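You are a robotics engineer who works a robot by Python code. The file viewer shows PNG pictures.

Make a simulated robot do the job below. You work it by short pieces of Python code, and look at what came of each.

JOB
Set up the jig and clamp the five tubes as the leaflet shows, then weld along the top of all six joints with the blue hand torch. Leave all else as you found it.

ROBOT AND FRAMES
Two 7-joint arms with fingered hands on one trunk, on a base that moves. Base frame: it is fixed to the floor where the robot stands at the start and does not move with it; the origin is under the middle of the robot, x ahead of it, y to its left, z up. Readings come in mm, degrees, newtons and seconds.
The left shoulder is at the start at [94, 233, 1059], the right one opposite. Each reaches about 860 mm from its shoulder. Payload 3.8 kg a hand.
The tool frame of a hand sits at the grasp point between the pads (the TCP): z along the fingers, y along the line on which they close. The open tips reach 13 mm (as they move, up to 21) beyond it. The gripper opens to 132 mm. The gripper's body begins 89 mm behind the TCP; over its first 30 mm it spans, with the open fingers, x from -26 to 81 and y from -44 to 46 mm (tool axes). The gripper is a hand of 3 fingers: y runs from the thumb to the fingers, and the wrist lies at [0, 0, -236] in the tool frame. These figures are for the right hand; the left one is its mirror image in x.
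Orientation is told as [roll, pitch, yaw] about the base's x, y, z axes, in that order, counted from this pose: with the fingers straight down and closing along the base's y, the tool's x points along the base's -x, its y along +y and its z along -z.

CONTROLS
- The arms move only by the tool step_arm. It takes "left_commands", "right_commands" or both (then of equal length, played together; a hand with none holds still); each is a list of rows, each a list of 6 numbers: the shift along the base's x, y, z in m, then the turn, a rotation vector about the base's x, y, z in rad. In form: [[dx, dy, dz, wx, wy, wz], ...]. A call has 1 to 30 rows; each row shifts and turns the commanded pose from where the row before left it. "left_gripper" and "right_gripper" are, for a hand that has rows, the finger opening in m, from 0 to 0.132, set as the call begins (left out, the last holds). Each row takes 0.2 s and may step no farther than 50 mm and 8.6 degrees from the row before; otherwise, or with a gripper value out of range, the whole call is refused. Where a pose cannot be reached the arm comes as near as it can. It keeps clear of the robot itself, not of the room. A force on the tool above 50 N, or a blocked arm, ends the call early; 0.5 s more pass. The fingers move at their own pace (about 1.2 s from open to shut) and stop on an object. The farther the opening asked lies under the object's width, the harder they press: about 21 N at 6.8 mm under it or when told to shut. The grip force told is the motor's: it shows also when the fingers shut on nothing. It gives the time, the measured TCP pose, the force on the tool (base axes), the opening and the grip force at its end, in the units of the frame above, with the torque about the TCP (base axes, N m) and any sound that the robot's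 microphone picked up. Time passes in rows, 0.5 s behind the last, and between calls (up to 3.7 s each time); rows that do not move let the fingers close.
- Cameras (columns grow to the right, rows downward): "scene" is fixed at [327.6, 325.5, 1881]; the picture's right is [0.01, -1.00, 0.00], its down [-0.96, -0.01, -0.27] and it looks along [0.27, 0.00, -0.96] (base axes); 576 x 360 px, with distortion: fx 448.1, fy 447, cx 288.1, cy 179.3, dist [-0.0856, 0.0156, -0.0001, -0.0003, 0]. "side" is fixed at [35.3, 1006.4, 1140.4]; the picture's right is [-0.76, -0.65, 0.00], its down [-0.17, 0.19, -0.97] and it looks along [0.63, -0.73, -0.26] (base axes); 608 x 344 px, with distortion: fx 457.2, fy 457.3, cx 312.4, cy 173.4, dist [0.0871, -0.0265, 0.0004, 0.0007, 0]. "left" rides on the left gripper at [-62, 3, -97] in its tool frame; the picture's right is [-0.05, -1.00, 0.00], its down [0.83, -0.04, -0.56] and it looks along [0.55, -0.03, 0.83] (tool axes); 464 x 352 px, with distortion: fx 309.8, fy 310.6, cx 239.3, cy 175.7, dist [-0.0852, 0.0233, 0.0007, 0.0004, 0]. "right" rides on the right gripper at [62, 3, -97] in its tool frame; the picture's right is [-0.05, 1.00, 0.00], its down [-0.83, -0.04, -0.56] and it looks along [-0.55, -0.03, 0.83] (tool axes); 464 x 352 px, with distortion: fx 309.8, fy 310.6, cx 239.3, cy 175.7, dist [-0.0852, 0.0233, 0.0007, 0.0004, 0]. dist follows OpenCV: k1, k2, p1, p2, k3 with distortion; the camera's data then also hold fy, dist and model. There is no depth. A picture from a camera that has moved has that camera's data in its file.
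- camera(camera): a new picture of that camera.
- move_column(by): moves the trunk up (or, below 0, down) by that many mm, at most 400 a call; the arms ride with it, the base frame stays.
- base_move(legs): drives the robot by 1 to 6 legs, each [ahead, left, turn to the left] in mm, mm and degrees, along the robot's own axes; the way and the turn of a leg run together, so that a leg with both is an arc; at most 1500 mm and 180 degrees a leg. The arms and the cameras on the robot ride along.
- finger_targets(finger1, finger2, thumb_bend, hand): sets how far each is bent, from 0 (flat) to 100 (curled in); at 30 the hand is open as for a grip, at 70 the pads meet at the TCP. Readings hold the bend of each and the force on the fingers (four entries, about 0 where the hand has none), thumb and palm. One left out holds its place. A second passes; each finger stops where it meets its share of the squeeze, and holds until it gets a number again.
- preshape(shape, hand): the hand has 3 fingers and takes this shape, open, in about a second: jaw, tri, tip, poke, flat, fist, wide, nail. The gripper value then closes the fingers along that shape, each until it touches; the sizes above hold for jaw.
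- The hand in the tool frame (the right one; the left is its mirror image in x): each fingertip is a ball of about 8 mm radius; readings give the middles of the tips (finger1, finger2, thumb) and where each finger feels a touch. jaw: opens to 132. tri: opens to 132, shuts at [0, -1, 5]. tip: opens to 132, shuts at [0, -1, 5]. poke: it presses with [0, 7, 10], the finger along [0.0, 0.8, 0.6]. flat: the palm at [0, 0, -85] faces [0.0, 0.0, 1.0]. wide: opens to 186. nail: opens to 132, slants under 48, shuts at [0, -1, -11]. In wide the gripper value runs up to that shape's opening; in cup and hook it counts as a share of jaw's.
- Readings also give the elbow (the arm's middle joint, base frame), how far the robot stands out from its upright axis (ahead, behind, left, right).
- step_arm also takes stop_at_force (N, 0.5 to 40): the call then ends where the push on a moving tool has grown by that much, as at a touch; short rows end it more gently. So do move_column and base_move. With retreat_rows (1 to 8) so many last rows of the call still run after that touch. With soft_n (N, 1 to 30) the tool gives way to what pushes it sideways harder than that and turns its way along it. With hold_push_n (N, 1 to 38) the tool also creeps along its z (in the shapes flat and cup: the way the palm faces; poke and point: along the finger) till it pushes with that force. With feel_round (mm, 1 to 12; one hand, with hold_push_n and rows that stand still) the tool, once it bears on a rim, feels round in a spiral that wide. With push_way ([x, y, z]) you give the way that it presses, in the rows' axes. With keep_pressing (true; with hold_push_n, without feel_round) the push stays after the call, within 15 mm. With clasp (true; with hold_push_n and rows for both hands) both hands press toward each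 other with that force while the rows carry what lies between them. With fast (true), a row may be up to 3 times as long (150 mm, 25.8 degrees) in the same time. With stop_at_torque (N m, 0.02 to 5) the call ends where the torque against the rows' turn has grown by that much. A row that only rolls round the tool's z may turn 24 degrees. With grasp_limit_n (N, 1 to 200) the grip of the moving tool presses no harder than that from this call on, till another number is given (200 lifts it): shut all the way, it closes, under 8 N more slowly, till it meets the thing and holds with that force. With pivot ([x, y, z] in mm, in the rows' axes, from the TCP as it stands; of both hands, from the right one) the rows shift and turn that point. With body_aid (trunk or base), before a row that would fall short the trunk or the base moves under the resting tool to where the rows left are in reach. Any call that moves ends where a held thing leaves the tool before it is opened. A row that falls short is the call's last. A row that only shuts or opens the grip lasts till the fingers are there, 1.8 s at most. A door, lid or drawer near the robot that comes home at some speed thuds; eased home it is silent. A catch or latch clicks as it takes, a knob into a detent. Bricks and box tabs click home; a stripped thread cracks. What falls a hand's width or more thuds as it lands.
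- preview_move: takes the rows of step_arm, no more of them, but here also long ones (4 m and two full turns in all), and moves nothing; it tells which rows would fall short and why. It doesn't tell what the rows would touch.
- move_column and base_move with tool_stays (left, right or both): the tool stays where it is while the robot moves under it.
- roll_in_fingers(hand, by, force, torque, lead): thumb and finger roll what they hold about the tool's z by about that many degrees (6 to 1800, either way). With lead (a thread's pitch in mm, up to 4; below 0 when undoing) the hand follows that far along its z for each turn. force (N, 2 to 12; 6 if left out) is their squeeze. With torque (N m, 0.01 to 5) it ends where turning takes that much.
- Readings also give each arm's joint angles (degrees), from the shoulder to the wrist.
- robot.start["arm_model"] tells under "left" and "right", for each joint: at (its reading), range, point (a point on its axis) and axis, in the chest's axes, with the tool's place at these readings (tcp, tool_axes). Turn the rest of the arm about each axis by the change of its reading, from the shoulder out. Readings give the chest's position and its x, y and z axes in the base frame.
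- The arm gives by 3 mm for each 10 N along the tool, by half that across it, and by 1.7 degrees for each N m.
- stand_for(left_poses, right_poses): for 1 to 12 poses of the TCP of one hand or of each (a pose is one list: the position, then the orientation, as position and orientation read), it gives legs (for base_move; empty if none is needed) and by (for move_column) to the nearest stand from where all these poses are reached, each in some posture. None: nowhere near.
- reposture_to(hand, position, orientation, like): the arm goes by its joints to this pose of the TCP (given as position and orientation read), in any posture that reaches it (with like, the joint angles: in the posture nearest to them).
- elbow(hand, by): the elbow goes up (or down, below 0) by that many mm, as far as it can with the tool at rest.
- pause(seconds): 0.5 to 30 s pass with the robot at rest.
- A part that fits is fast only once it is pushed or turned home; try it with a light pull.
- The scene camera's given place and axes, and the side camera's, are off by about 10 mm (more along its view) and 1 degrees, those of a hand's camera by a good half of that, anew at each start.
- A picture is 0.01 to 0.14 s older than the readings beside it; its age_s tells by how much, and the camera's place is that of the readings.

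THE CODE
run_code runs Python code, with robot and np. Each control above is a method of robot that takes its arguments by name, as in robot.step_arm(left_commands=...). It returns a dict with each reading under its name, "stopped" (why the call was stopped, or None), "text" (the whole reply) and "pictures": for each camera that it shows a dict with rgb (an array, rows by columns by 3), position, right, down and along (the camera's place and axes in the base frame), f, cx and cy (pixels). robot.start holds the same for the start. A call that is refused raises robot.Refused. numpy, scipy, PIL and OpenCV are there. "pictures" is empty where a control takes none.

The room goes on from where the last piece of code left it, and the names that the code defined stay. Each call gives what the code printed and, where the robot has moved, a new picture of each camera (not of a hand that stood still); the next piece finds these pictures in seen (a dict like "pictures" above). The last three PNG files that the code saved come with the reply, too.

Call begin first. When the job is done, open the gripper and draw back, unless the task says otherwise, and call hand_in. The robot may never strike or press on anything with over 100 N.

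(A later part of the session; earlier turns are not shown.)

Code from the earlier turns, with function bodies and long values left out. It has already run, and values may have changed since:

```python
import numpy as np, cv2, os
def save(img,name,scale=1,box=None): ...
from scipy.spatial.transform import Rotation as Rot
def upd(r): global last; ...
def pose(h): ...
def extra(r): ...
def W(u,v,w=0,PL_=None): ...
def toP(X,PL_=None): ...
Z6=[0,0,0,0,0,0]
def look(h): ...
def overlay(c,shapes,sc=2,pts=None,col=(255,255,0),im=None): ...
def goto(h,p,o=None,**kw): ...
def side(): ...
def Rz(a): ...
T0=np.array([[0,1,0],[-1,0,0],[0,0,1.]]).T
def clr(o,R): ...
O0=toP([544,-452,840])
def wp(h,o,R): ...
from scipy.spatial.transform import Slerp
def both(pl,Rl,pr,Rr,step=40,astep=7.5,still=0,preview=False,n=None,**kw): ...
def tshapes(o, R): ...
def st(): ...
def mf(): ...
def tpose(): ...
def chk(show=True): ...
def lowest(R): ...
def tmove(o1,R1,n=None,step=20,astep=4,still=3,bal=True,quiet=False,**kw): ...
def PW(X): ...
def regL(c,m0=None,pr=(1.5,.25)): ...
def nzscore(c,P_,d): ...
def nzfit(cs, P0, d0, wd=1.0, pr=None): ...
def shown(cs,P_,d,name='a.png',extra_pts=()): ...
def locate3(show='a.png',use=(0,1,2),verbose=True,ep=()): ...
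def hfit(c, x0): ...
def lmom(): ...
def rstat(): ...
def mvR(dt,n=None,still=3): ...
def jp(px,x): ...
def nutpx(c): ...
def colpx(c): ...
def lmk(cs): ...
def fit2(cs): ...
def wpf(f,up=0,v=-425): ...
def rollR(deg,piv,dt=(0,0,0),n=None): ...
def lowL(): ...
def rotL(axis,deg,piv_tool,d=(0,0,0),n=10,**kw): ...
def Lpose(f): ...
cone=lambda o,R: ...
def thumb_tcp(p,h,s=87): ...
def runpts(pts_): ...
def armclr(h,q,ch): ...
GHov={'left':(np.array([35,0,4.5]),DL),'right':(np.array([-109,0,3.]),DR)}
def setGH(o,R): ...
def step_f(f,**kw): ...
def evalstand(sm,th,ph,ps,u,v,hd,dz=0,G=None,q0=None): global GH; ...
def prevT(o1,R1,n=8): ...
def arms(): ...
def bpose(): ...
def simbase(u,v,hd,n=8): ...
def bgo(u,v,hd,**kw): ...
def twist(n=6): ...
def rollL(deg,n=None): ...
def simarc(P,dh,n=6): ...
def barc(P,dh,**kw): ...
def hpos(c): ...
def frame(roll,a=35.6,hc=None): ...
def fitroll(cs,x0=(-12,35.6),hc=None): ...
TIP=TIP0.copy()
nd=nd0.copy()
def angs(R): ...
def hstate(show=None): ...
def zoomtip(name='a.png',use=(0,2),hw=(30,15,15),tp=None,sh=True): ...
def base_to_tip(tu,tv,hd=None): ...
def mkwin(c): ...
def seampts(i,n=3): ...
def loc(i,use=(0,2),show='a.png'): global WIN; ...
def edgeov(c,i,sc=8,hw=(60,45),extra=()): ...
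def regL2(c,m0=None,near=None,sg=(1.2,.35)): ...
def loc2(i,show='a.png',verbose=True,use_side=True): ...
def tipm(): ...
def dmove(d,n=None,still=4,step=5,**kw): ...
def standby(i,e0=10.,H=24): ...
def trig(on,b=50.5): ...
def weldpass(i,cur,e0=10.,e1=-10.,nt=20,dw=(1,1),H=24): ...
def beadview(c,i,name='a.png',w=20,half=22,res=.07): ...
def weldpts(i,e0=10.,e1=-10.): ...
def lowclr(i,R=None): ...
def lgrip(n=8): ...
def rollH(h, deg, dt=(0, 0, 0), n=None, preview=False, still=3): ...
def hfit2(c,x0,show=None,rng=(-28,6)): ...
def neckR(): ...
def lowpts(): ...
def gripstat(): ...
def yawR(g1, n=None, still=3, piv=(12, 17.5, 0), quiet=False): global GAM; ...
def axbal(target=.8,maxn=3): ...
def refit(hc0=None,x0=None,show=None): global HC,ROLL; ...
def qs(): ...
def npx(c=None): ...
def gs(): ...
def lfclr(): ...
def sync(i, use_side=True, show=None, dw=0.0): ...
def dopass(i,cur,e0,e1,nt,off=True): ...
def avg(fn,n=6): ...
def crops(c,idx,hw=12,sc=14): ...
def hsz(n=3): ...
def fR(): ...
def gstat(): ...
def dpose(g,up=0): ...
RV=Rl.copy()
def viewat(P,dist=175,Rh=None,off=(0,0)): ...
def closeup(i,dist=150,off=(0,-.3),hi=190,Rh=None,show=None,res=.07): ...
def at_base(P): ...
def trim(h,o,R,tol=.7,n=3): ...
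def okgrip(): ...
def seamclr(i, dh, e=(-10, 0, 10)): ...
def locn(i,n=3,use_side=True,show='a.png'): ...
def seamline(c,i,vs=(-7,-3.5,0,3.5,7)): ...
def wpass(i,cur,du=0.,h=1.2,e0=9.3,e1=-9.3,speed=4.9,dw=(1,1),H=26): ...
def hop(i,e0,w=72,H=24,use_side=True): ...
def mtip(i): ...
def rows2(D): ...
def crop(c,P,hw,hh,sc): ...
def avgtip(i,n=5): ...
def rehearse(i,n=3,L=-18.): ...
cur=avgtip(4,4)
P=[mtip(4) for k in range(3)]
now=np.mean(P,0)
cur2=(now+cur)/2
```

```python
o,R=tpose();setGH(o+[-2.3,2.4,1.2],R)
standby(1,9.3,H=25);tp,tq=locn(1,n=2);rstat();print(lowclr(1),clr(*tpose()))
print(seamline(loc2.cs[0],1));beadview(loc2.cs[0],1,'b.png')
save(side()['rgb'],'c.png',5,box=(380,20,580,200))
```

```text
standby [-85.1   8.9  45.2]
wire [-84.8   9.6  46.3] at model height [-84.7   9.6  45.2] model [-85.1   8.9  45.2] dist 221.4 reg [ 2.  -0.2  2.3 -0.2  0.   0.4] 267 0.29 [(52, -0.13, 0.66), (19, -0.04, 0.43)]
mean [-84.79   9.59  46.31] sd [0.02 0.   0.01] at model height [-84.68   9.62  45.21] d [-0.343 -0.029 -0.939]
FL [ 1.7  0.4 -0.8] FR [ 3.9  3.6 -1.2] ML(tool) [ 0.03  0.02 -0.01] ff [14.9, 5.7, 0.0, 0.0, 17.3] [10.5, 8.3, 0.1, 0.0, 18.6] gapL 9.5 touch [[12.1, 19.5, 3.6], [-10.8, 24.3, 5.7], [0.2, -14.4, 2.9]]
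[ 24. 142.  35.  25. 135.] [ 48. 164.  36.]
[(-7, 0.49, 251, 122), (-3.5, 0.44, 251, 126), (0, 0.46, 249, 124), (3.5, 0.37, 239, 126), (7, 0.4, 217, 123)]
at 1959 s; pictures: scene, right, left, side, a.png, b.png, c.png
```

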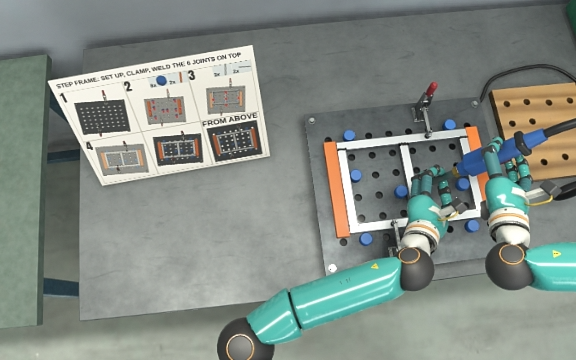

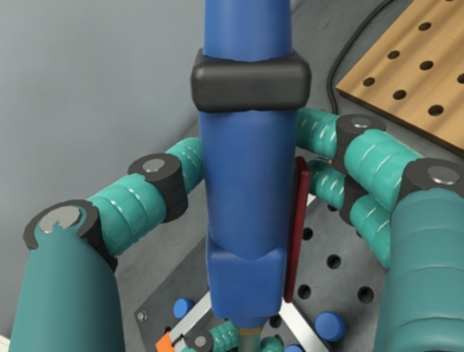

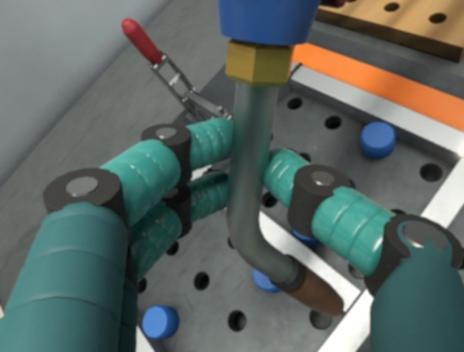

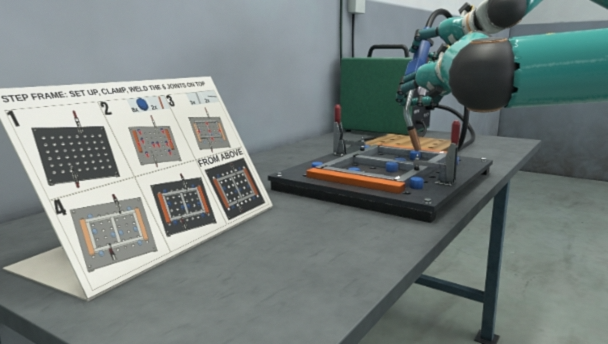

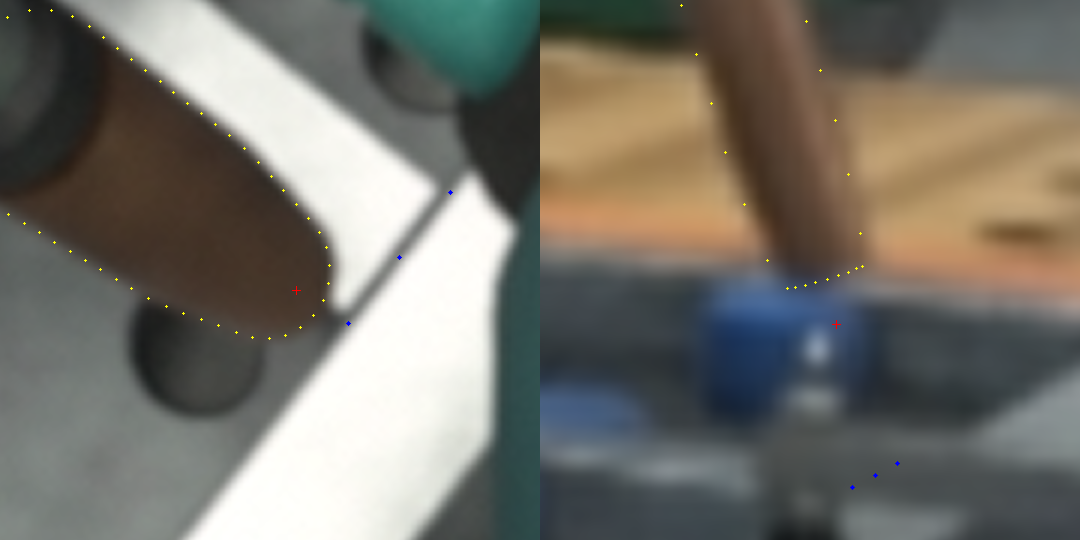

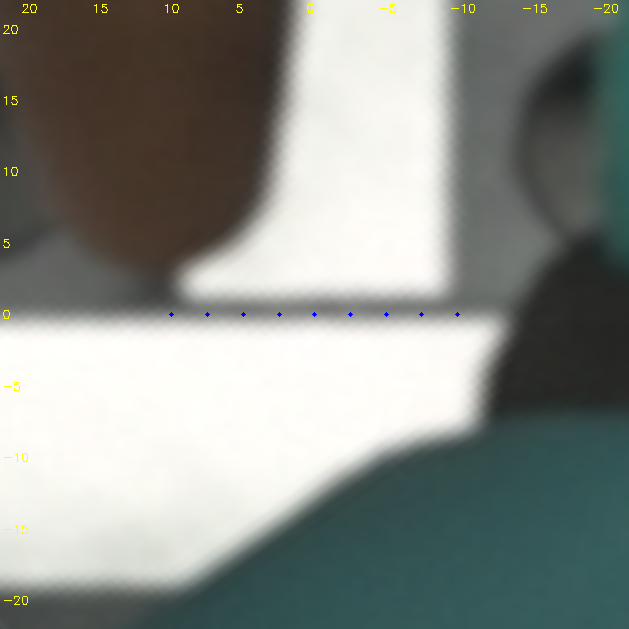

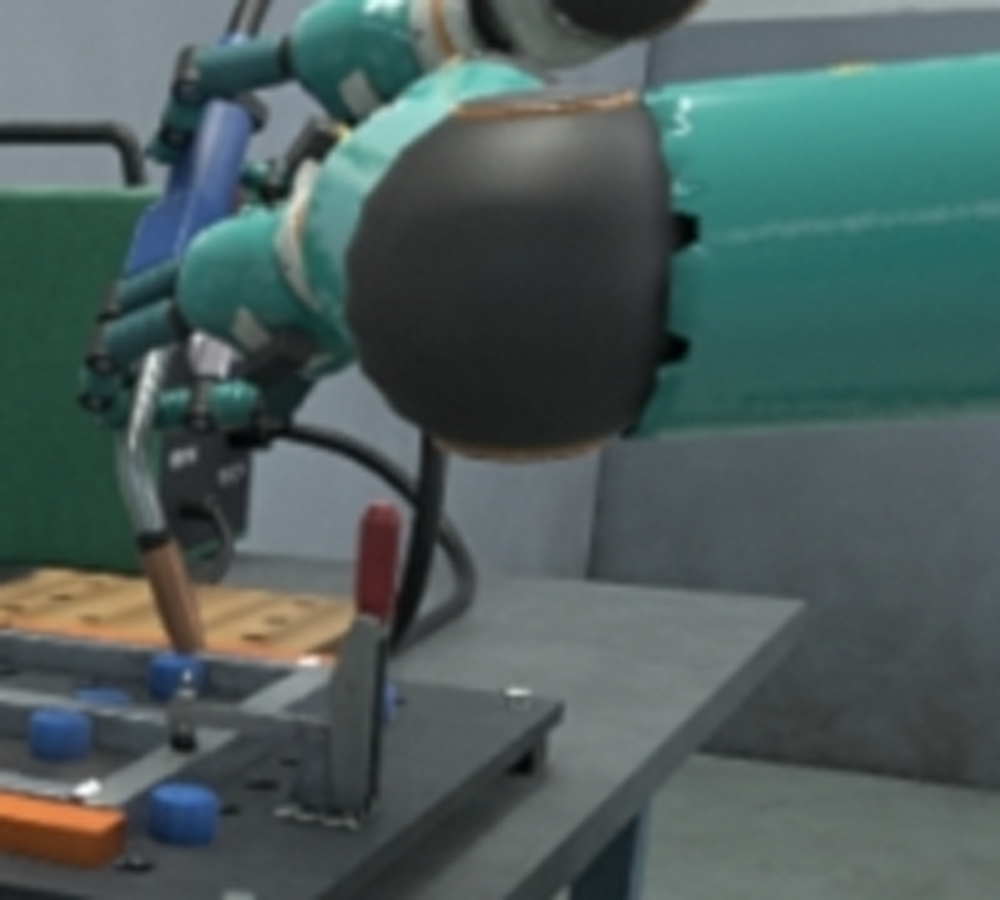

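```python
r=wpass(1,np.array([-85.1,9.6,45.8]),du=.45+.3,e0=9.3,e1=-9.3);gstat()
```

```text
pass 25 rows 5.5 s None  end error [ 0.6 -0.5 -1. ] [14.8, 5.8, 0.1, 0.0, 17.2] [332.3 303.2]
   npx [332.  302.9] hsz (array([ 61.3, 111.6, 203.8, 290.5, 207. , 293.9]), np.float64(50.3)) FRtool [-2.8  3.3  1.8] bend [61.0, 56.0, 62.0] touchL [2.7 1.8 2.1]
at 1971 s; pictures: scene, right, left, side, b.png
```

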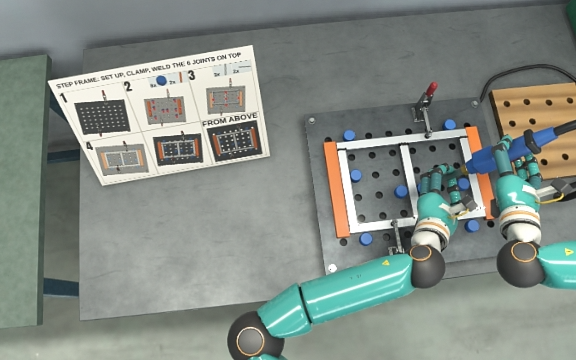

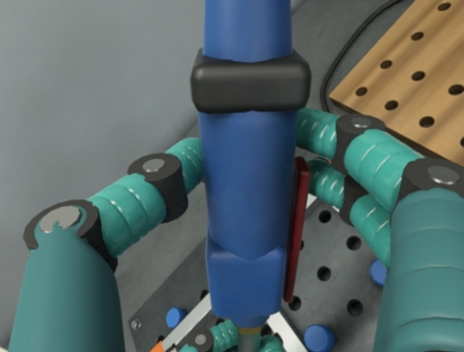

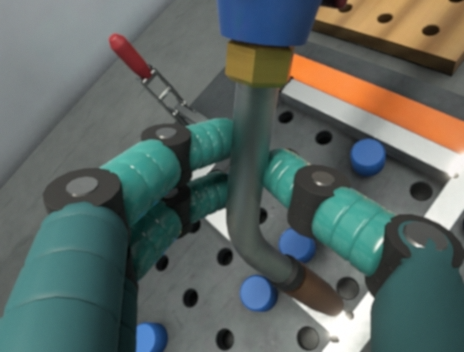

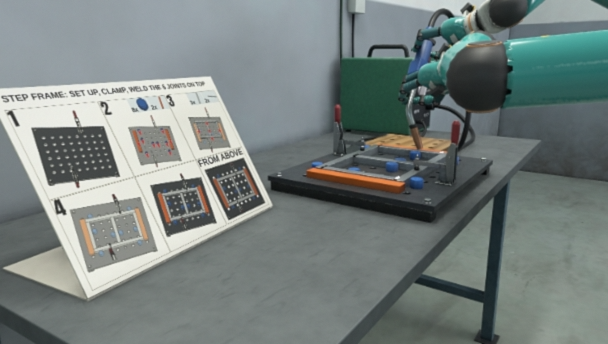

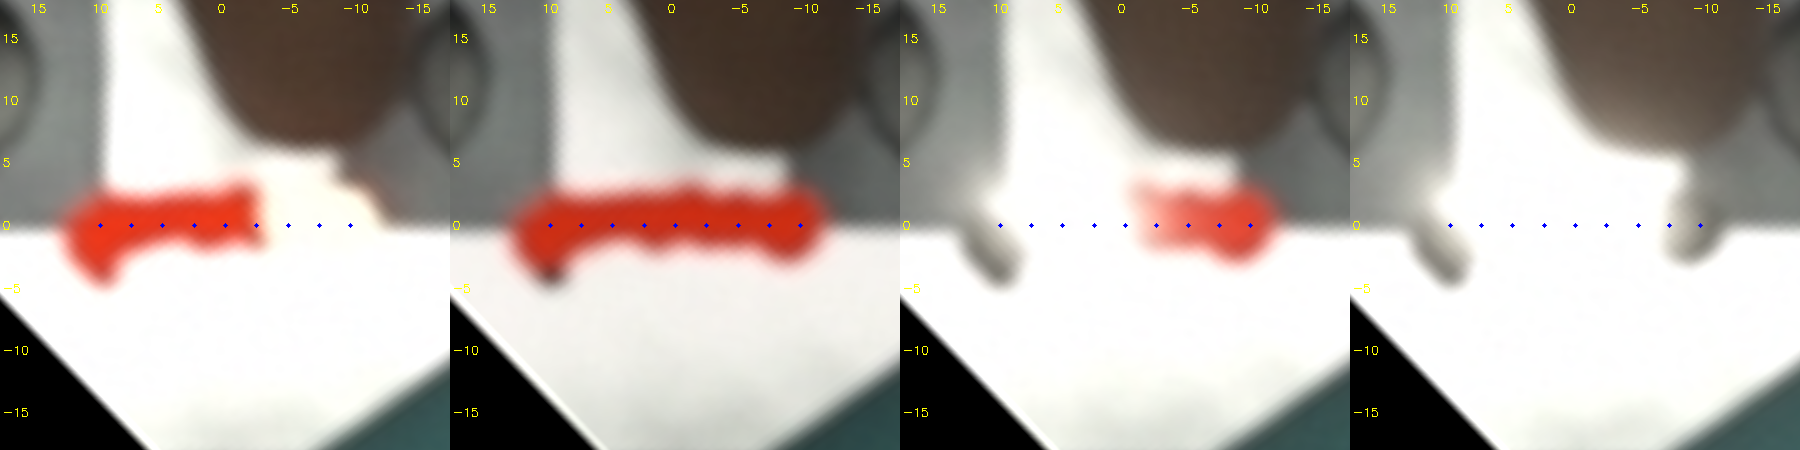

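```python
o,R=tpose();tmove(o+[10,0,125-tipm()[2]],R,step=7,quiet=True)
print(tipm(),simbase(-690,-200,.7),simbase(-705,-500,.7,n=16))
bgo(-690,-200,.7);gstat()
bgo(-705,-500,.7);gstat();twist(3);arms()
x,e,n=fitroll([look('left')],(-15,35.3));print(x,e,npx(),angs(tpose()[1]),tpose()[0])
cl,cr=chk()
```

```text
min clr L,R,torch,armL,armR [132. 255. 106. 123. 250.] tip end [-104.3 -204.2  125.2]
min clr L,R,torch,armL,armR [134. 258. 112. 121. 253.] tip end [-119.3 -504.2  125.2]
[-73.678  -9.035 125.209] 106.0 112.0
base [-690.6 -198.6    0.6] None  tip [-105.  -205.6  125.5] FL [ 3.5  0.3 -0.3] FR [ 2.8  3.5 -1.6] sum [-0.2  0.5 -7.6] [15.1, 6.0, 0.0, 0.0, 17.6] [10.5, 8.6, 0.0, 0.0, 18.7]
   npx [335.1 308.1] hsz (array([ 59.9, 110. , 202.4, 288.3, 206.5, 293.2]), np.float64(50.1)) FRtool [-2.8  3.3  2. ] bend [61.0, 57.0, 63.0] touchL [3.  1.9 0.6]
base [-698.3 -497.6    0.6] None  tip [-119.2 -505.3  125.2] FL [ 2.9  0.1 -0.4] FR [ 3.   4.6 -1.5] sum [-0.5 -0.4 -7.8] [16.4, 5.8, 0.0, 0.0, 18.1] [10.8, 8.2, 0.0, 0.0, 17.6]
   npx [333.7 307.2] hsz (array([ 60.1, 110.6, 204.8, 291.3, 206.7, 294.3]), np.float64(50.5)) FRtool [-3.   4.5  2. ] bend [61.0, 56.0, 63.0] touchL [3.2 2.2 2. ]
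twist L,R [0.026 0.118] sum 0.145 +- 0.009
   qL [103.3, 51.7, -57.6, 107.4, 50.1, -59.1, 114.6] qR [146.8, 51.2, -100.8, 101.6, 57.5, -89.8, -134.7] armclr [223, 608] elbows [-339. -127.  289.] [-385. -808.  477.] clr [454. 592. 481.]
[-12.649  30.528] 0.39037297774303187 [333.6 307.3] [ 55.2  17.3 -17.7] [ -81.394 -541.48   275.948]
nozzle [ 318.3  298.3 1190. ] handle [ 60.1 110.7 204.8 291.3 206.8 294.2] touchR [[12.5, 19.3, 3.9], [-11.2, 25.4, 3.9], [-0.4, -15.5, 3.6]] touchL [[-11.8, 5.9, 2.8], [10.7, 6.0, 1.2], [0.1, -8.0, 1.4]]
at 1984 s; pictures: scene, right, left, side, a.png
```

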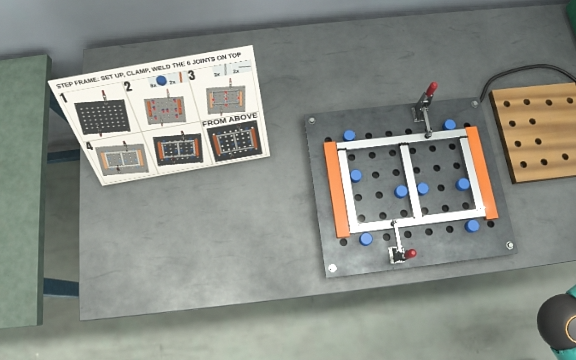

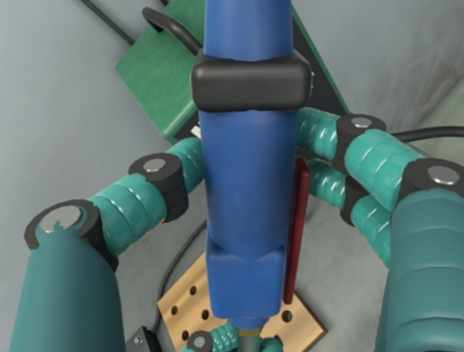

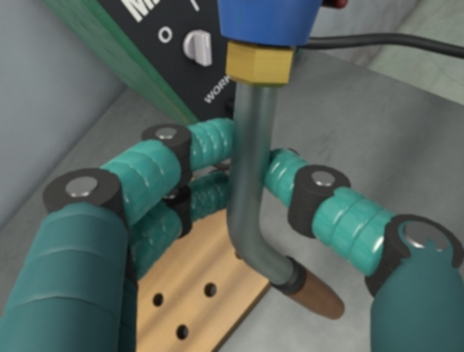

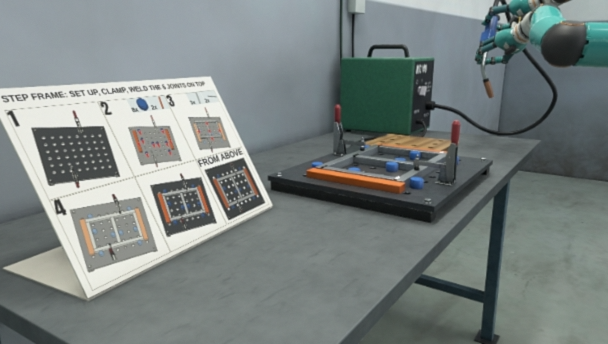

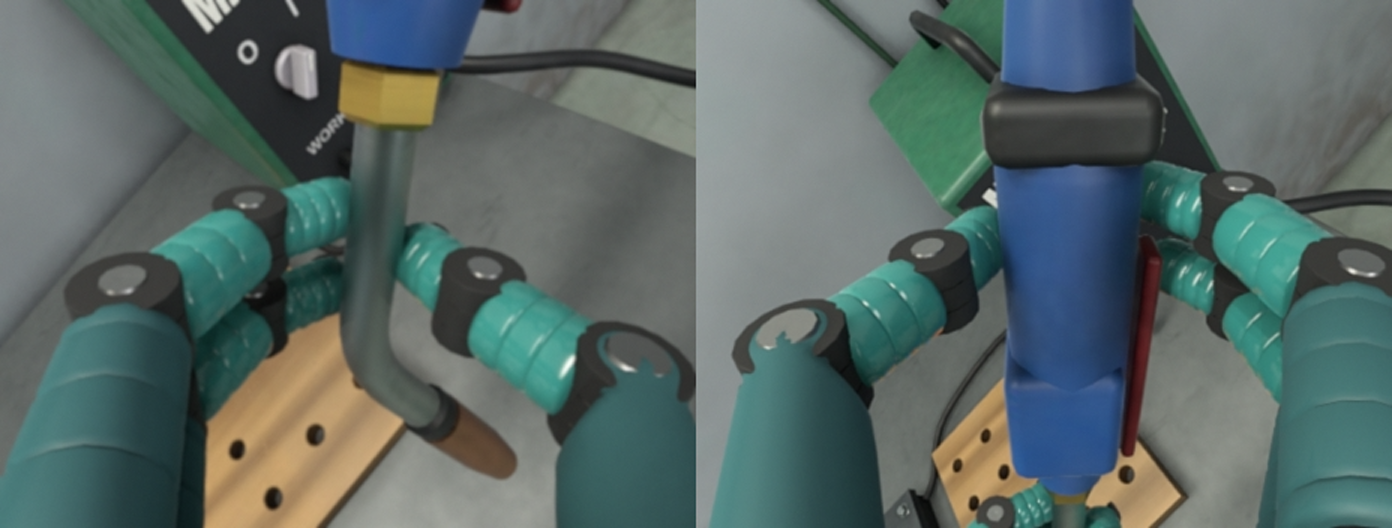

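```python
NK=np.array([0,-1.2,1.5]);HC=np.array([2.,-3.]);o,R=frame(-13.5,35.3);setGH(o,R);print(angs(R),o,tipm())
Of=np.array([-134.,-478,-17.76]);Rf0=Rz(4)@T0
def pitched(deg,O=None,R_=None):
    O=Of if O is None else O;R_=Rf0 if R_ is None else R_
    piv=O+R_@np.array([-148,0,-19.5]);Qp=Rot.from_rotvec(R_[:,1]*np.radians(-deg)).as_matrix();return piv+Qp@(O-piv),Qp@R_
Op,Rp=pitched(3.75)
sd=Slerp([0,1],Rot.from_matrix([R,Rp]));os_=o.copy()
def dpose(g,up=0):
    Rg=sd(g).as_matrix();og=os_+(Op-os_)*min(1,g*1.3);tipw=(Rg@TIP)[2]
    og[2]=max(-37.3+50+80*max(0,1-g*3)-tipw,-37.3+22-lowest(Rg),Op[2]+20)+up;return og,Rg
for g in np.linspace(0,1,11): og,Rg=dpose(g);print(round(g,1),og.round(0),(og+Rg@TIP).round(0),(og+Rg@[-185,0,0]).round(0))
prevT(*dpose(.5),n=15);prevT(*dpose(1),n=25)
```

```text
[ 55.2  21.4 -21.1] [ -77.191 -547.329  273.023] [-122.515 -505.12   126.016]
0.0 [ -77. -547.  240.] [-123. -505.   93.] [ -64. -666.  381.]
0.1 [ -85. -539.  207.] [-142. -483.   69.] [ -63. -668.  337.]
0.2 [ -92. -530.  172.] [-160. -461.   45.] [ -64. -670.  289.]
0.3 [ -99. -521.  135.] [-176. -440.   21.] [ -66. -671.  237.]
0.4 [-107. -512.  112.] [-191. -420.   13.] [ -71. -671.  199.]
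0.5 [-114. -503.   96.] [-203. -400.   13.] [ -77. -670.  167.]
0.6 [-121. -494.   78.] [-213. -382.   13.] [ -86. -668.  133.]
0.7 [-129. -486.   60.] [-221. -364.   13.] [ -96. -664.   97.]
0.8 [-134. -480.   41.] [-225. -351.   13.] [-106. -661.   62.]
0.9 [-134. -480.   22.] [-221. -346.   13.] [-113. -663.   26.]
1.0 [-134. -480.   12.] [-215. -343.   21.] [-121. -664.   -0.]
every row is in reach
left fingertips at the last pose, as now bent (base frame): [[574.0, -443.0, 944.0], [566.0, -421.0, 935.0], [549.0, -441.0, 937.0]]
right fingertips at the last pose, as now bent (base frame): [[592.0, -579.0, 983.0], [578.0, -562.0, 971.0], [622.0, -548.0, 996.0]]
every row is in reach
left fingertips at the last pose, as now bent (base frame): [[552.0, -420.0, 866.0], [548.0, -396.0, 868.0], [528.0, -413.0, 873.0]]
right fingertips at the last pose, as now bent (base frame): [[547.0, -563.0, 854.0], [535.0, -541.0, 856.0], [588.0, -542.0, 856.0]]
at 1984 s; pictures: scene, side
```

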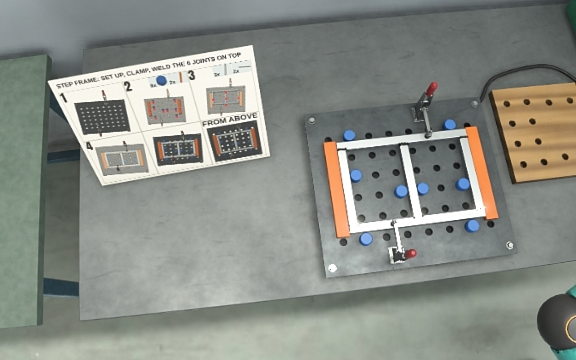

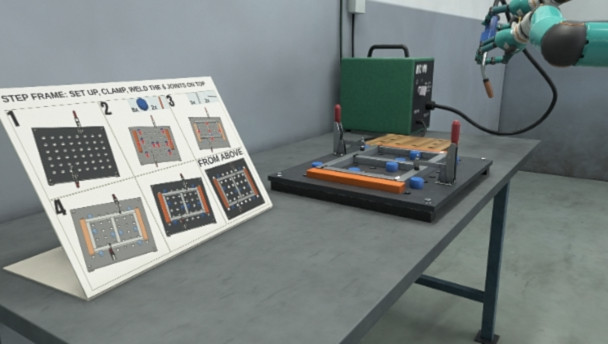

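```python
for g in (.1,.2,.3,.4,.5,.6):
    r=tmove(*dpose(g),step=8,astep=2);gstat()
    if r['stopped'] or not okgrip(): break
arms();cl,cr=chk()
```

```text
o [ -84.3 -537.8  206.9] tip [-141.8 -482.4   68.7] rel [ 0.2  1.1 -1.8] FL [ 2.7 -0.1 -0.4] FR [ 2.8  4.1 -2.7] sum [-0.4  0.2 -7.5] None  [16.5, 5.5, 0.0, 0.1, 18.1] [10.7, 8.1, 0.1, 0.0, 17.4]
   npx [334.1 307.9] hsz (array([ 60.3, 110.7, 205.2, 292.7, 206.3, 294.4]), np.float64(50.4)) FRtool [-2.9  4.   2.7] bend [61.0, 56.0, 63.0] touchL [3.1 1.8 1.7]
o [ -92.8 -530.1  171.5] tip [-160.8 -461.7   44.4] rel [0.6 1.5 0.7] FL [ 2.6  0.2 -0.4] FR [ 2.8  4.1 -3.9] sum [-0.4  0.2 -8.1] None  [16.4, 5.7, 0.1, 0.0, 18.2] [10.1, 8.4, 0.1, 0.0, 17.2]
   npx [332.8 307.6] hsz (array([ 59.2, 109.5, 204.8, 291.5, 207. , 294.8]), np.float64(50.3)) FRtool [-2.9  4.   3.9] bend [61.0, 56.0, 63.0] touchL [2.9 2.2 1.8]
o [ -97.7 -520.4  133.6] tip [-174.3 -439.3   19.6] rel [ 1.1  1.  -3.1] FL [ 3.3  1.4 -0. ] FR [ 1.1  3.5 -4.5] sum [-1.2 -0.4 -7.9] None  [16.4, 5.3, 0.0, 0.0, 18.2] [10.3, 7.8, 0.0, 0.0, 17.1]
   npx [334.7 310.5] hsz (array([ 58. , 108.2, 205.7, 292.1, 206.2, 294. ]), np.float64(50.2)) FRtool [-1.3  3.4  4.5] bend [60.0, 56.0, 63.0] touchL [3.1 2.5 1.5]
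o [-107.8 -512.5  112.3] tip [-192.  -420.4   12.8] rel [ 0.2  1.7 -1.7] FL [ 3.   0.2 -0.7] FR [ 0.4  3.8 -5.2] sum [-0.3 -0.5 -8. ] None  [16.0, 5.5, 0.1, 0.1, 18.3] [9.7, 7.8, 0.0, 0.0, 16.9]
   npx [334.1 310.8] hsz (array([ 58.3, 108.5, 205. , 291.1, 206.9, 293.9]), np.float64(50.1)) FRtool [-0.5  3.8  5.3] bend [61.0, 56.0, 63.0] touchL [3.5 2.3 1. ]
o [-114.7 -503.    95.7] tip [-203.6 -399.4   13.1] rel [ 1.1  0.5 -1.3] FL [ 2.3  0.8 -0.8] FR [ 0.5  2.7 -5.9] sum [-0.2 -0.4 -8.1] None  [16.2, 4.8, 0.0, 0.0, 18.5] [9.7, 7.8, 0.0, 0.0, 16.9]
   npx [334.1 310.1] hsz (array([ 58.1, 108.2, 205.2, 291.2, 206.8, 293.7]), np.float64(50.1)) FRtool [-0.6  2.7  5.9] bend [60.0, 56.0, 63.0] touchL [2.4 2.3 1.1]
o [-120.1 -494.1   78.8] tip [-212.1 -381.5   13.3] rel [ 1.7  0.1 -2.1] FL [ 2.6  0.2 -0.8] FR [-0.5  2.2 -6. ] sum [ 0.1 -0.  -7.6] None  [15.9, 4.9, 0.0, 0.0, 18.3] [9.6, 7.7, 0.1, 0.1, 16.8]
   npx [334.6 309.7] hsz (array([ 57.8, 107.9, 204.7, 290.5, 202. , 294.1]), np.float64(50.1)) FRtool [0.4 2.2 6. ] bend [61.0, 56.0, 63.0] touchL [2.9 2.3 1.3]
   qL [102.3, 48.0, -66.9, 89.6, 87.5, -75.3, 77.7] qR [124.0, 46.0, -93.4, 90.5, 81.5, -82.2, -123.3] armclr [223, 534] elbows [-335. -145.  271.] [-326. -802.  370.] clr [389. 516. 419.]
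nozzle [ 320.4  300.  1199. ] handle [ 57.8 107.9 204.7 290.4 189.4 294. ] touchR [[12.3, 19.2, 4.1], [-11.0, 25.7, 5.1], [-0.1, -14.4, 3.2]] touchL [[-12.0, 4.6, 2.9], [11.4, 6.1, 2.3], [-0.4, -8.5, 1.3]]
at 1996 s; pictures: scene, right, left, side, a.png
```

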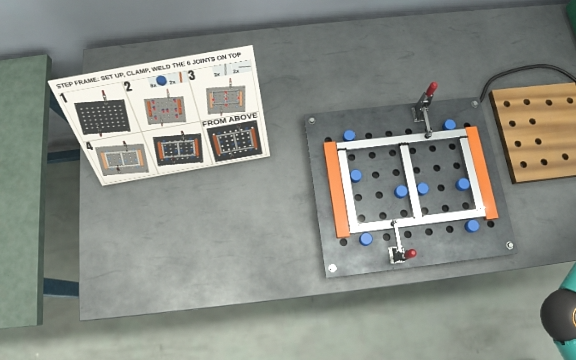

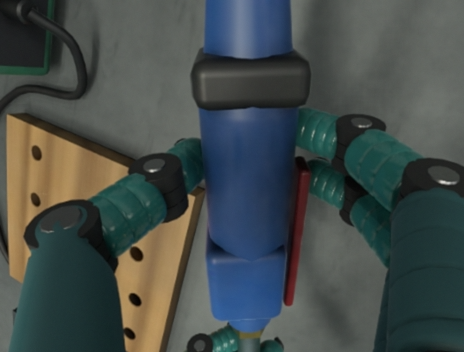

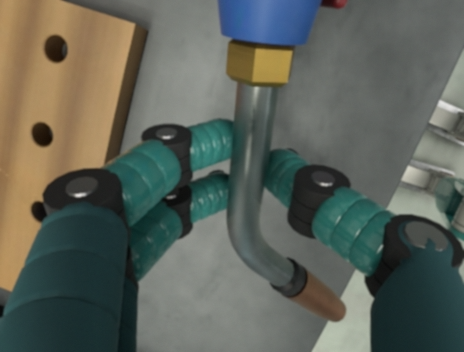

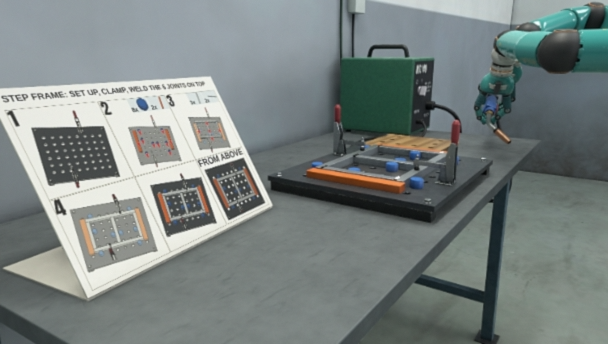

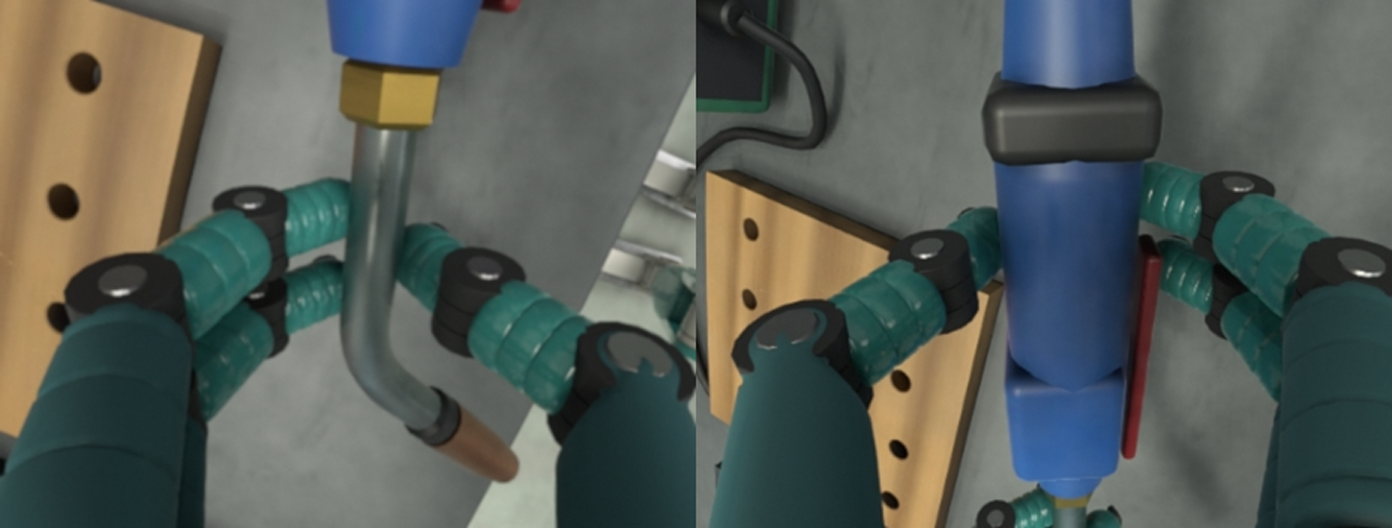

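```python
for g in (.7,.8,.9,1.):
    r=tmove(*dpose(g),step=8,astep=2);gstat()
    if r['stopped'] or not okgrip(): break
else:
    dmove([0,0,-12],step=3);print(sum(mf()).round(1),lowpts(),tipm().round(1))
    for k in range(8):
        dmove([0,0,-1.6],n=1,still=4);f=sum(mf());print(f.round(1),mf(),lowpts(),tipm().round(1))
        if f[2]>-3.5: break
cl,cr=chk();print(tpose()[0])
```

```text
o [-129.7 -485.8   59.5] tip [-221.6 -364.5   11.8] rel [ 1.4  0.1 -3.5] FL [ 1.2  1.1 -1.2] FR [ 0.9  1.3 -5.9] sum [-0.5  0.4 -7.7] None  [15.4, 4.7, 0.1, 0.1, 18.7] [10.2, 7.0, 0.0, 0.0, 17.5]
   npx [334.9 310.2] hsz (array([ 58. , 108.2, 204.8, 290.9, 208.2, 293.4]), np.float64(50.2)) FRtool [-1.   1.2  5.9] bend [61.0, 56.0, 63.0] touchL [3.2 3.1 1.4]
o [-133.5 -480.    42.3] tip [-223.7 -351.5   13.9] rel [ 1.  -0.7 -0.1] FL [-0.   0.7 -1.5] FR [ 0.7  1.1 -5.8] sum [-0.4 -0.2 -7.5] None  [14.9, 4.9, 0.0, 0.1, 18.6] [10.3, 6.7, 0.1, 0.0, 17.4]
   npx [335.7 308.6] hsz (array([ 57.5, 107.8, 204.3, 290.1, 208.4, 294. ]), np.float64(50.3)) FRtool [-0.8  1.1  5.8] bend [61.0, 56.0, 63.0] touchL [3.2 1.8 0.7]
o [-134.1 -478.9   22.4] tip [-221.  -345.4   12.7] rel [1.4 0.4 0.1] FL [ 0.   0.7 -1.7] FR [ 0.1  0.  -5.5] sum [-0.  -0.1 -7.2] None  [14.5, 4.6, 0.0, 0.0, 18.7] [9.8, 7.2, 0.0, 0.1, 17.2]
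   npx [333.8 309. ] hsz (array([ 58.4, 108.7, 203.2, 289.7, 207.5, 293.5]), np.float64(50.3)) FRtool [-0.1 -0.   5.4] bend [61.0, 56.0, 62.0] touchL [3.2 1.5 0.7]
o [-133.7 -479.7   11.6] tip [-214.6 -342.6   20.7] rel [ 0.3 -1.1 -1.3] FL [ 0.4  0.5 -2.3] FR [-1.2 -0.6 -3.7] sum [ 0.2 -0.3 -6. ] None  [14.2, 4.4, 0.0, 0.0, 19.0] [10.1, 7.1, 0.0, 0.1, 17.7]
   npx [334.3 306.6] hsz (array([ 59.5, 109.7, 202.6, 289.5, 206.5, 292.3]), np.float64(50.2)) FRtool [ 1.2 -0.6  3.7] bend [61.0, 57.0, 62.0] touchL [3.  2.7 0.8]
[ 0.3  0.1 -6. ] ([[24, 26, 32], [13, 15, 14]], 15) [-213.8 -341.4    8.2]
[-0.2  0.4 -6. ] (array([-1.22,  0.36, -3.01]), array([ 1.02,  0.  , -3.01])) ([[23, 25, 31], [11, 13, 12]], 13) [-214.7 -341.6    6.5]
[ 0.1 -0.4 -5.9] (array([-1.12, -0.09, -3.19]), array([ 1.21, -0.26, -2.72])) ([[22, 24, 30], [9, 11, 10]], 12) [-214.3 -341.9    5.4]
[-0.3 -0.1 -5.8] (array([-1.52,  0.98, -2.99]), array([ 1.21, -1.07, -2.77])) ([[18, 20, 26], [8, 10, 9]], 9) [-213.8 -341.6    2.8]
[-0.6 -0.3 -6.1] (array([-1.37,  0.24, -3.37]), array([ 0.81, -0.58, -2.74])) ([[18, 20, 26], [6, 8, 7]], 8) [-214.8 -341.8    1.6]
[ 0.8  0.2 -4.4] (array([-1.29,  0.37, -3.15]), array([ 2.14, -0.2 , -1.26])) ([[16, 18, 24], [6, 8, 7]], 8) [-213.8 -342.2    0.9]
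[-0.4  0.6 -2.3] (array([-1.12,  0.65, -3.7 ]), array([0.77, 0.  , 1.39])) ([[15, 17, 23], [6, 6, 6]], 6) [-214.4 -342.6   -0.7]
nozzle [ 319.5  295.9 1160. ] handle [ 61.9 112.3 201.8 290.  206.1 292.3] touchR [[12.1, 18.3, 3.2], [-11.1, 24.2, 5.1], [-0.1, -15.0, 1.8]] touchL [[-12.2, 5.9, 1.1], [10.8, 5.7, 2.3], [0.3, -6.7, 0.9]]
[-133.462 -479.762   -9.758]
at 2012 s; pictures: scene, right, left, side, a.png
```

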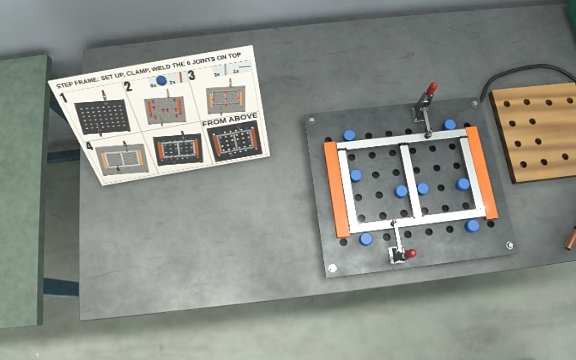

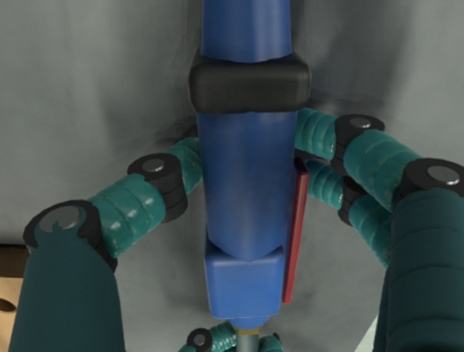

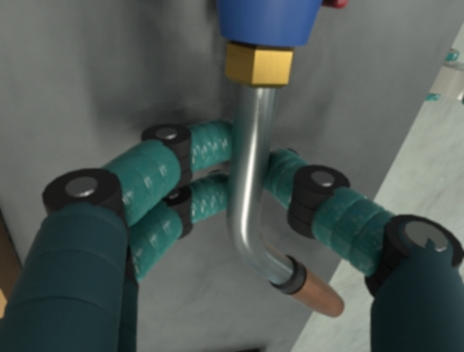

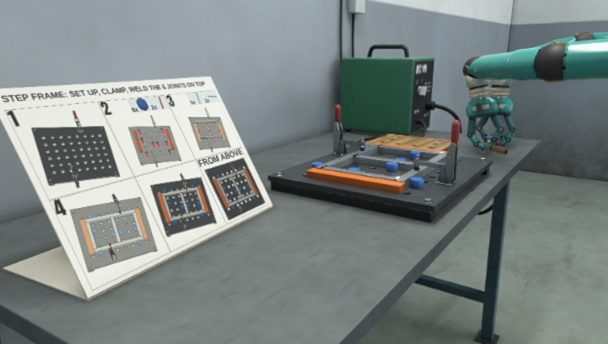

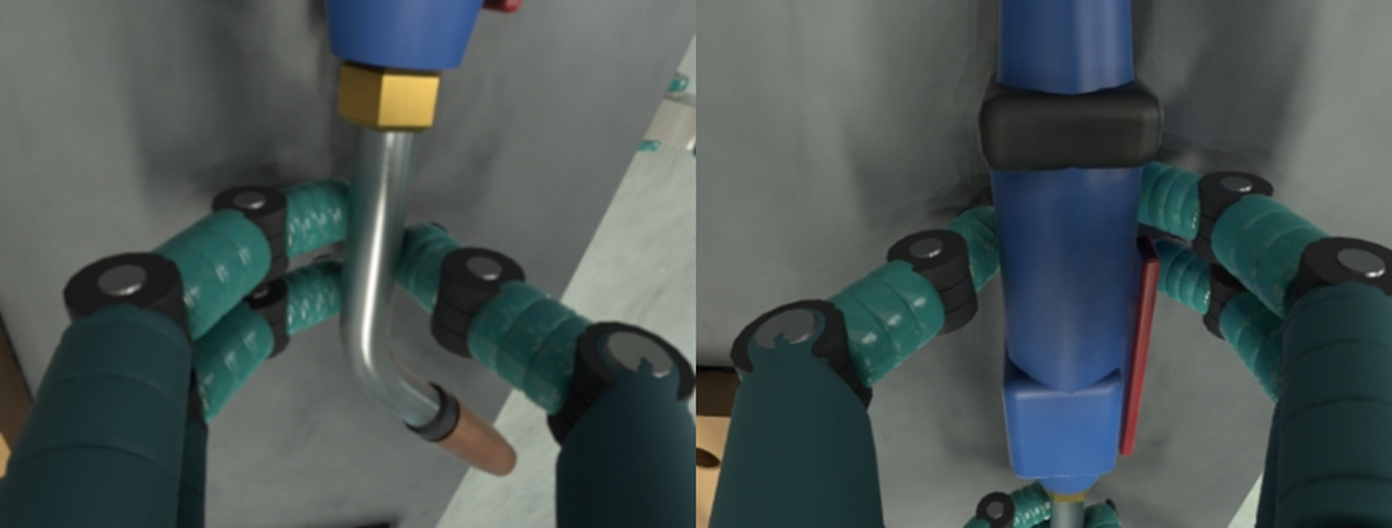

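```python
r=upd(robot.step_arm(right_commands=[Z6]*2+[[0,0,.003,0,0,0]]*5+[Z6]*3,right_gripper=.08));print(r['stopped'],extra(r),mf())
goto('left',*wp('left',Of+[0,0,.5],Rf0),step=2.5,still=3,stop_at_force=5);print(mf(),lowpts())
r=upd(robot.step_arm(left_commands=[[0,0,.001,0,0,0]]*3+[Z6]*3,left_gripper=.028));print(r['stopped'],extra(r));st()
o,R=Of.copy(),Rf0.copy()
GH=dict(GHov);both(*wp('left',o+[0,0,65],R),*wp('right',o+[0,0,65],R),step=15,still=2,left_gripper=.06,right_gripper=.1)
cl=look('left');cr=look('right');o,R,yw=fit2([cl,cr]);print(o,yw,O0)
O8,R8=o.copy(),R.copy();B8=bpose().copy()
sh=tshapes(o,R);save(np.hstack([overlay(cl,sh,2),overlay(cr,sh,2)]),'a.png',1)
```

```text
None  (array([-0.08, -0.3 , -3.51]), array([ 0.13, -0.28, -0.05]))
left p [541.0, -410.1, 842.1] o [-13.5, -0.3, -77.5] F [0.2, -1.3, -2.6] M [-0.03, 0.02, 0.02] gap 10.1 gf 20.8 stop None t 2018.2
(array([-0.08, -0.3 , -3.51]), array([ 0.13, -0.28, -0.05])) ([[7, 7, 14], [19, 20, 20]], 8)
None 
t 2019.5 bend [46.0, 45.0, 45.0] ff [0.0, 0.1, 0.0, 0.0, 0.0, 0.1] tips [[12.0, 47.5, 4.9], [-12.1, 48.2, 4.9], [0.0, -49.3, 4.0]] 
   FR [0.3, 0.3, 1.0] [0.01, 0.02, 0.01] FL [-0.6, -0.3, -0.4] [0.02, -0.04, 0.03] gapL 28.7 0.0 [0.0, 0.1, 0.0, 0.1, 0.0, 0.0]
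err [1.9 3. ] None 
[-131.979 -476.238  -17.76 ] 3.98098636380457 [-137.265 -485.152  -17.763]
at 2021 s; pictures: scene, right, left, side, a.png
```

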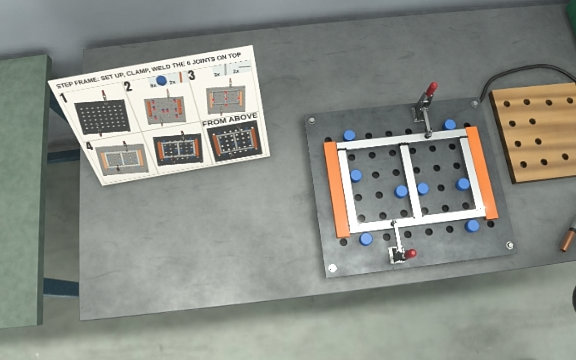

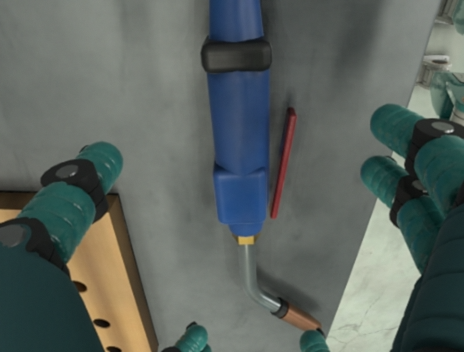

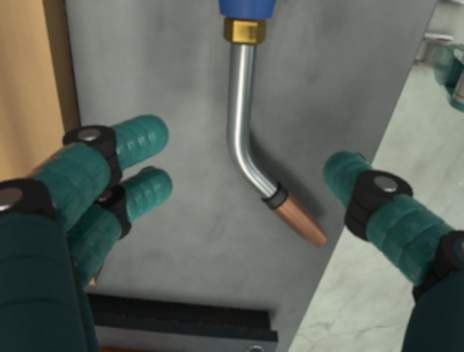

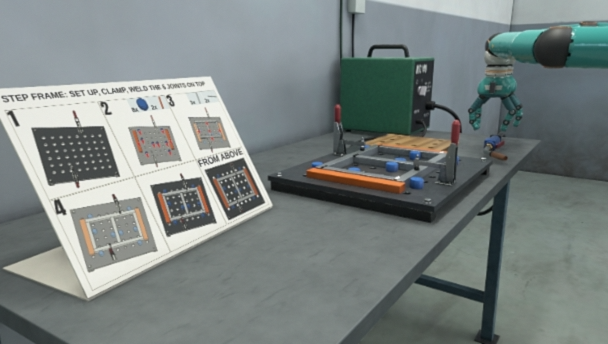

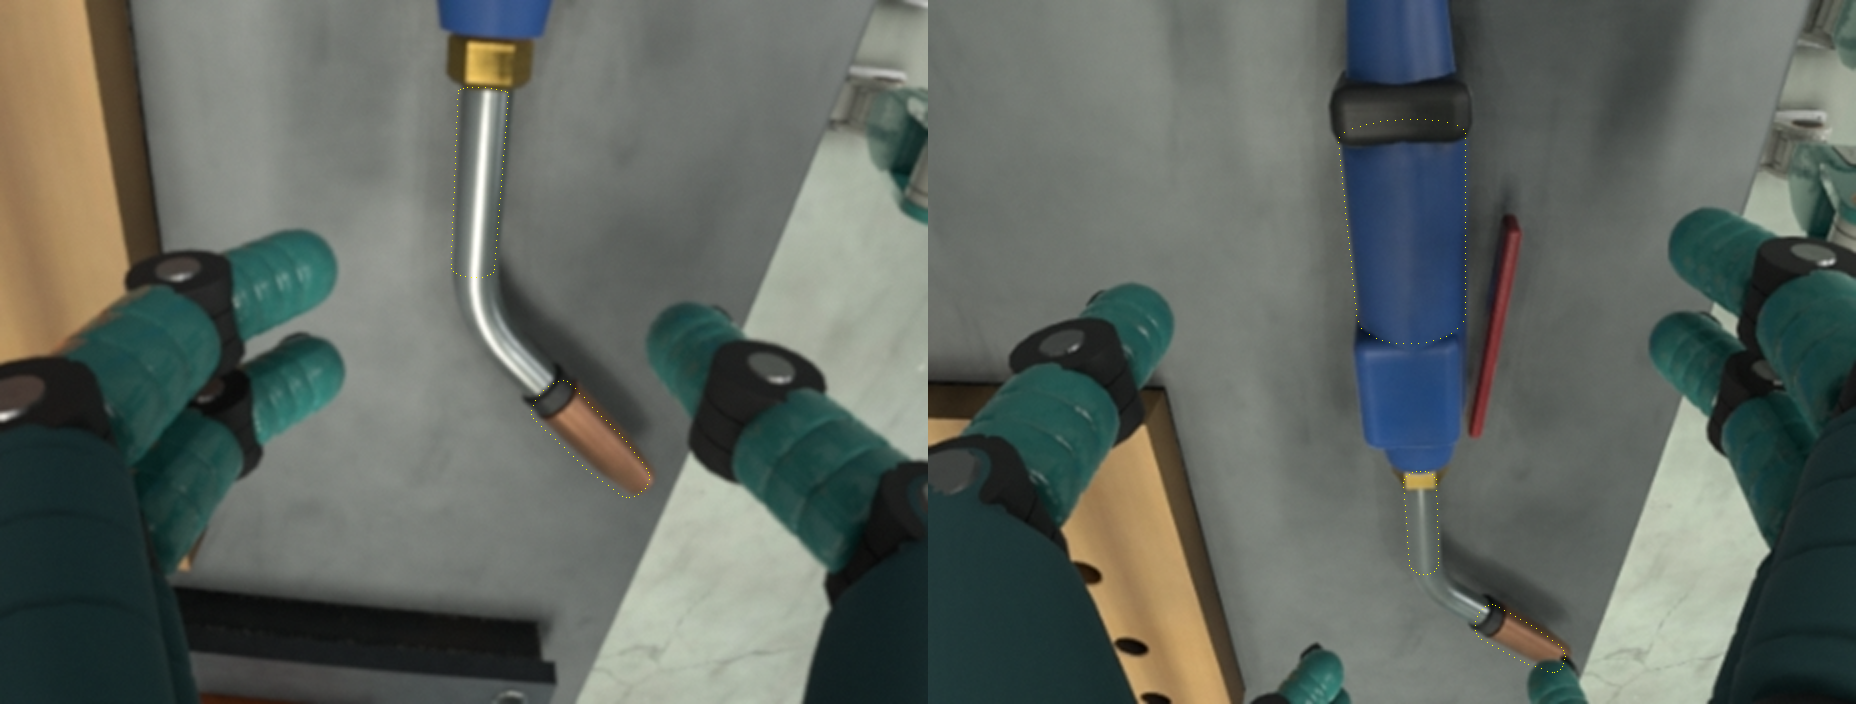

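```python
r=both(*wp('left',O8+[0,0,270],R8),*wp('right',O8+[-40,-120,290],R8),step=25,still=2,left_gripper=.11)
r=upd(robot.base_move(legs=[[0,450,0],[180,0,0]]));print(r['stopped'],extra(r),bpose());arms()
print(toP(pose('left')[0]),toP(pose('right')[0]))
goto('left',W(120,163,200),RV,step=30);goto('left',W(140,163,85),RV,step=25,still=2)
c=avg(lambda:look('left'),3);save(c['rgb'],'a.png',2);print(toP(c['position']))
```

```text
err [1.2 2. ] None 
None  [-525.247  -47.525    0.985]
   qL [128.8, 37.3, -72.3, 57.8, 104.3, -107.0, 55.1] qR [130.3, 64.1, -79.4, 77.3, 111.7, -106.5, -138.8] armclr [234, 343] elbows [-164.  213.  399.] [-205. -432.  419.] clr [170. 196. 164.]
[ 37.773  13.709 257.337] [  10.457 -249.535  277.237]
left p [720.4, 222.2, 1057.8] o [0.1, -0.1, -72.3] F [-0.4, 0.6, 0.5] M [0.04, 0.04, -0.02] gap 109.6 gf 0.0 stop None t 2032.1
left p [737.6, 226.2, 941.5] o [0.2, 0.0, -71.8] F [0.0, 0.5, -0.6] M [0.0, 0.02, 0.0] gap 109.6 gf 0.1 stop None t 2033.7
[156.368 103.37  181.487]
at 2034 s; pictures: scene, right, left, side, a.png
```

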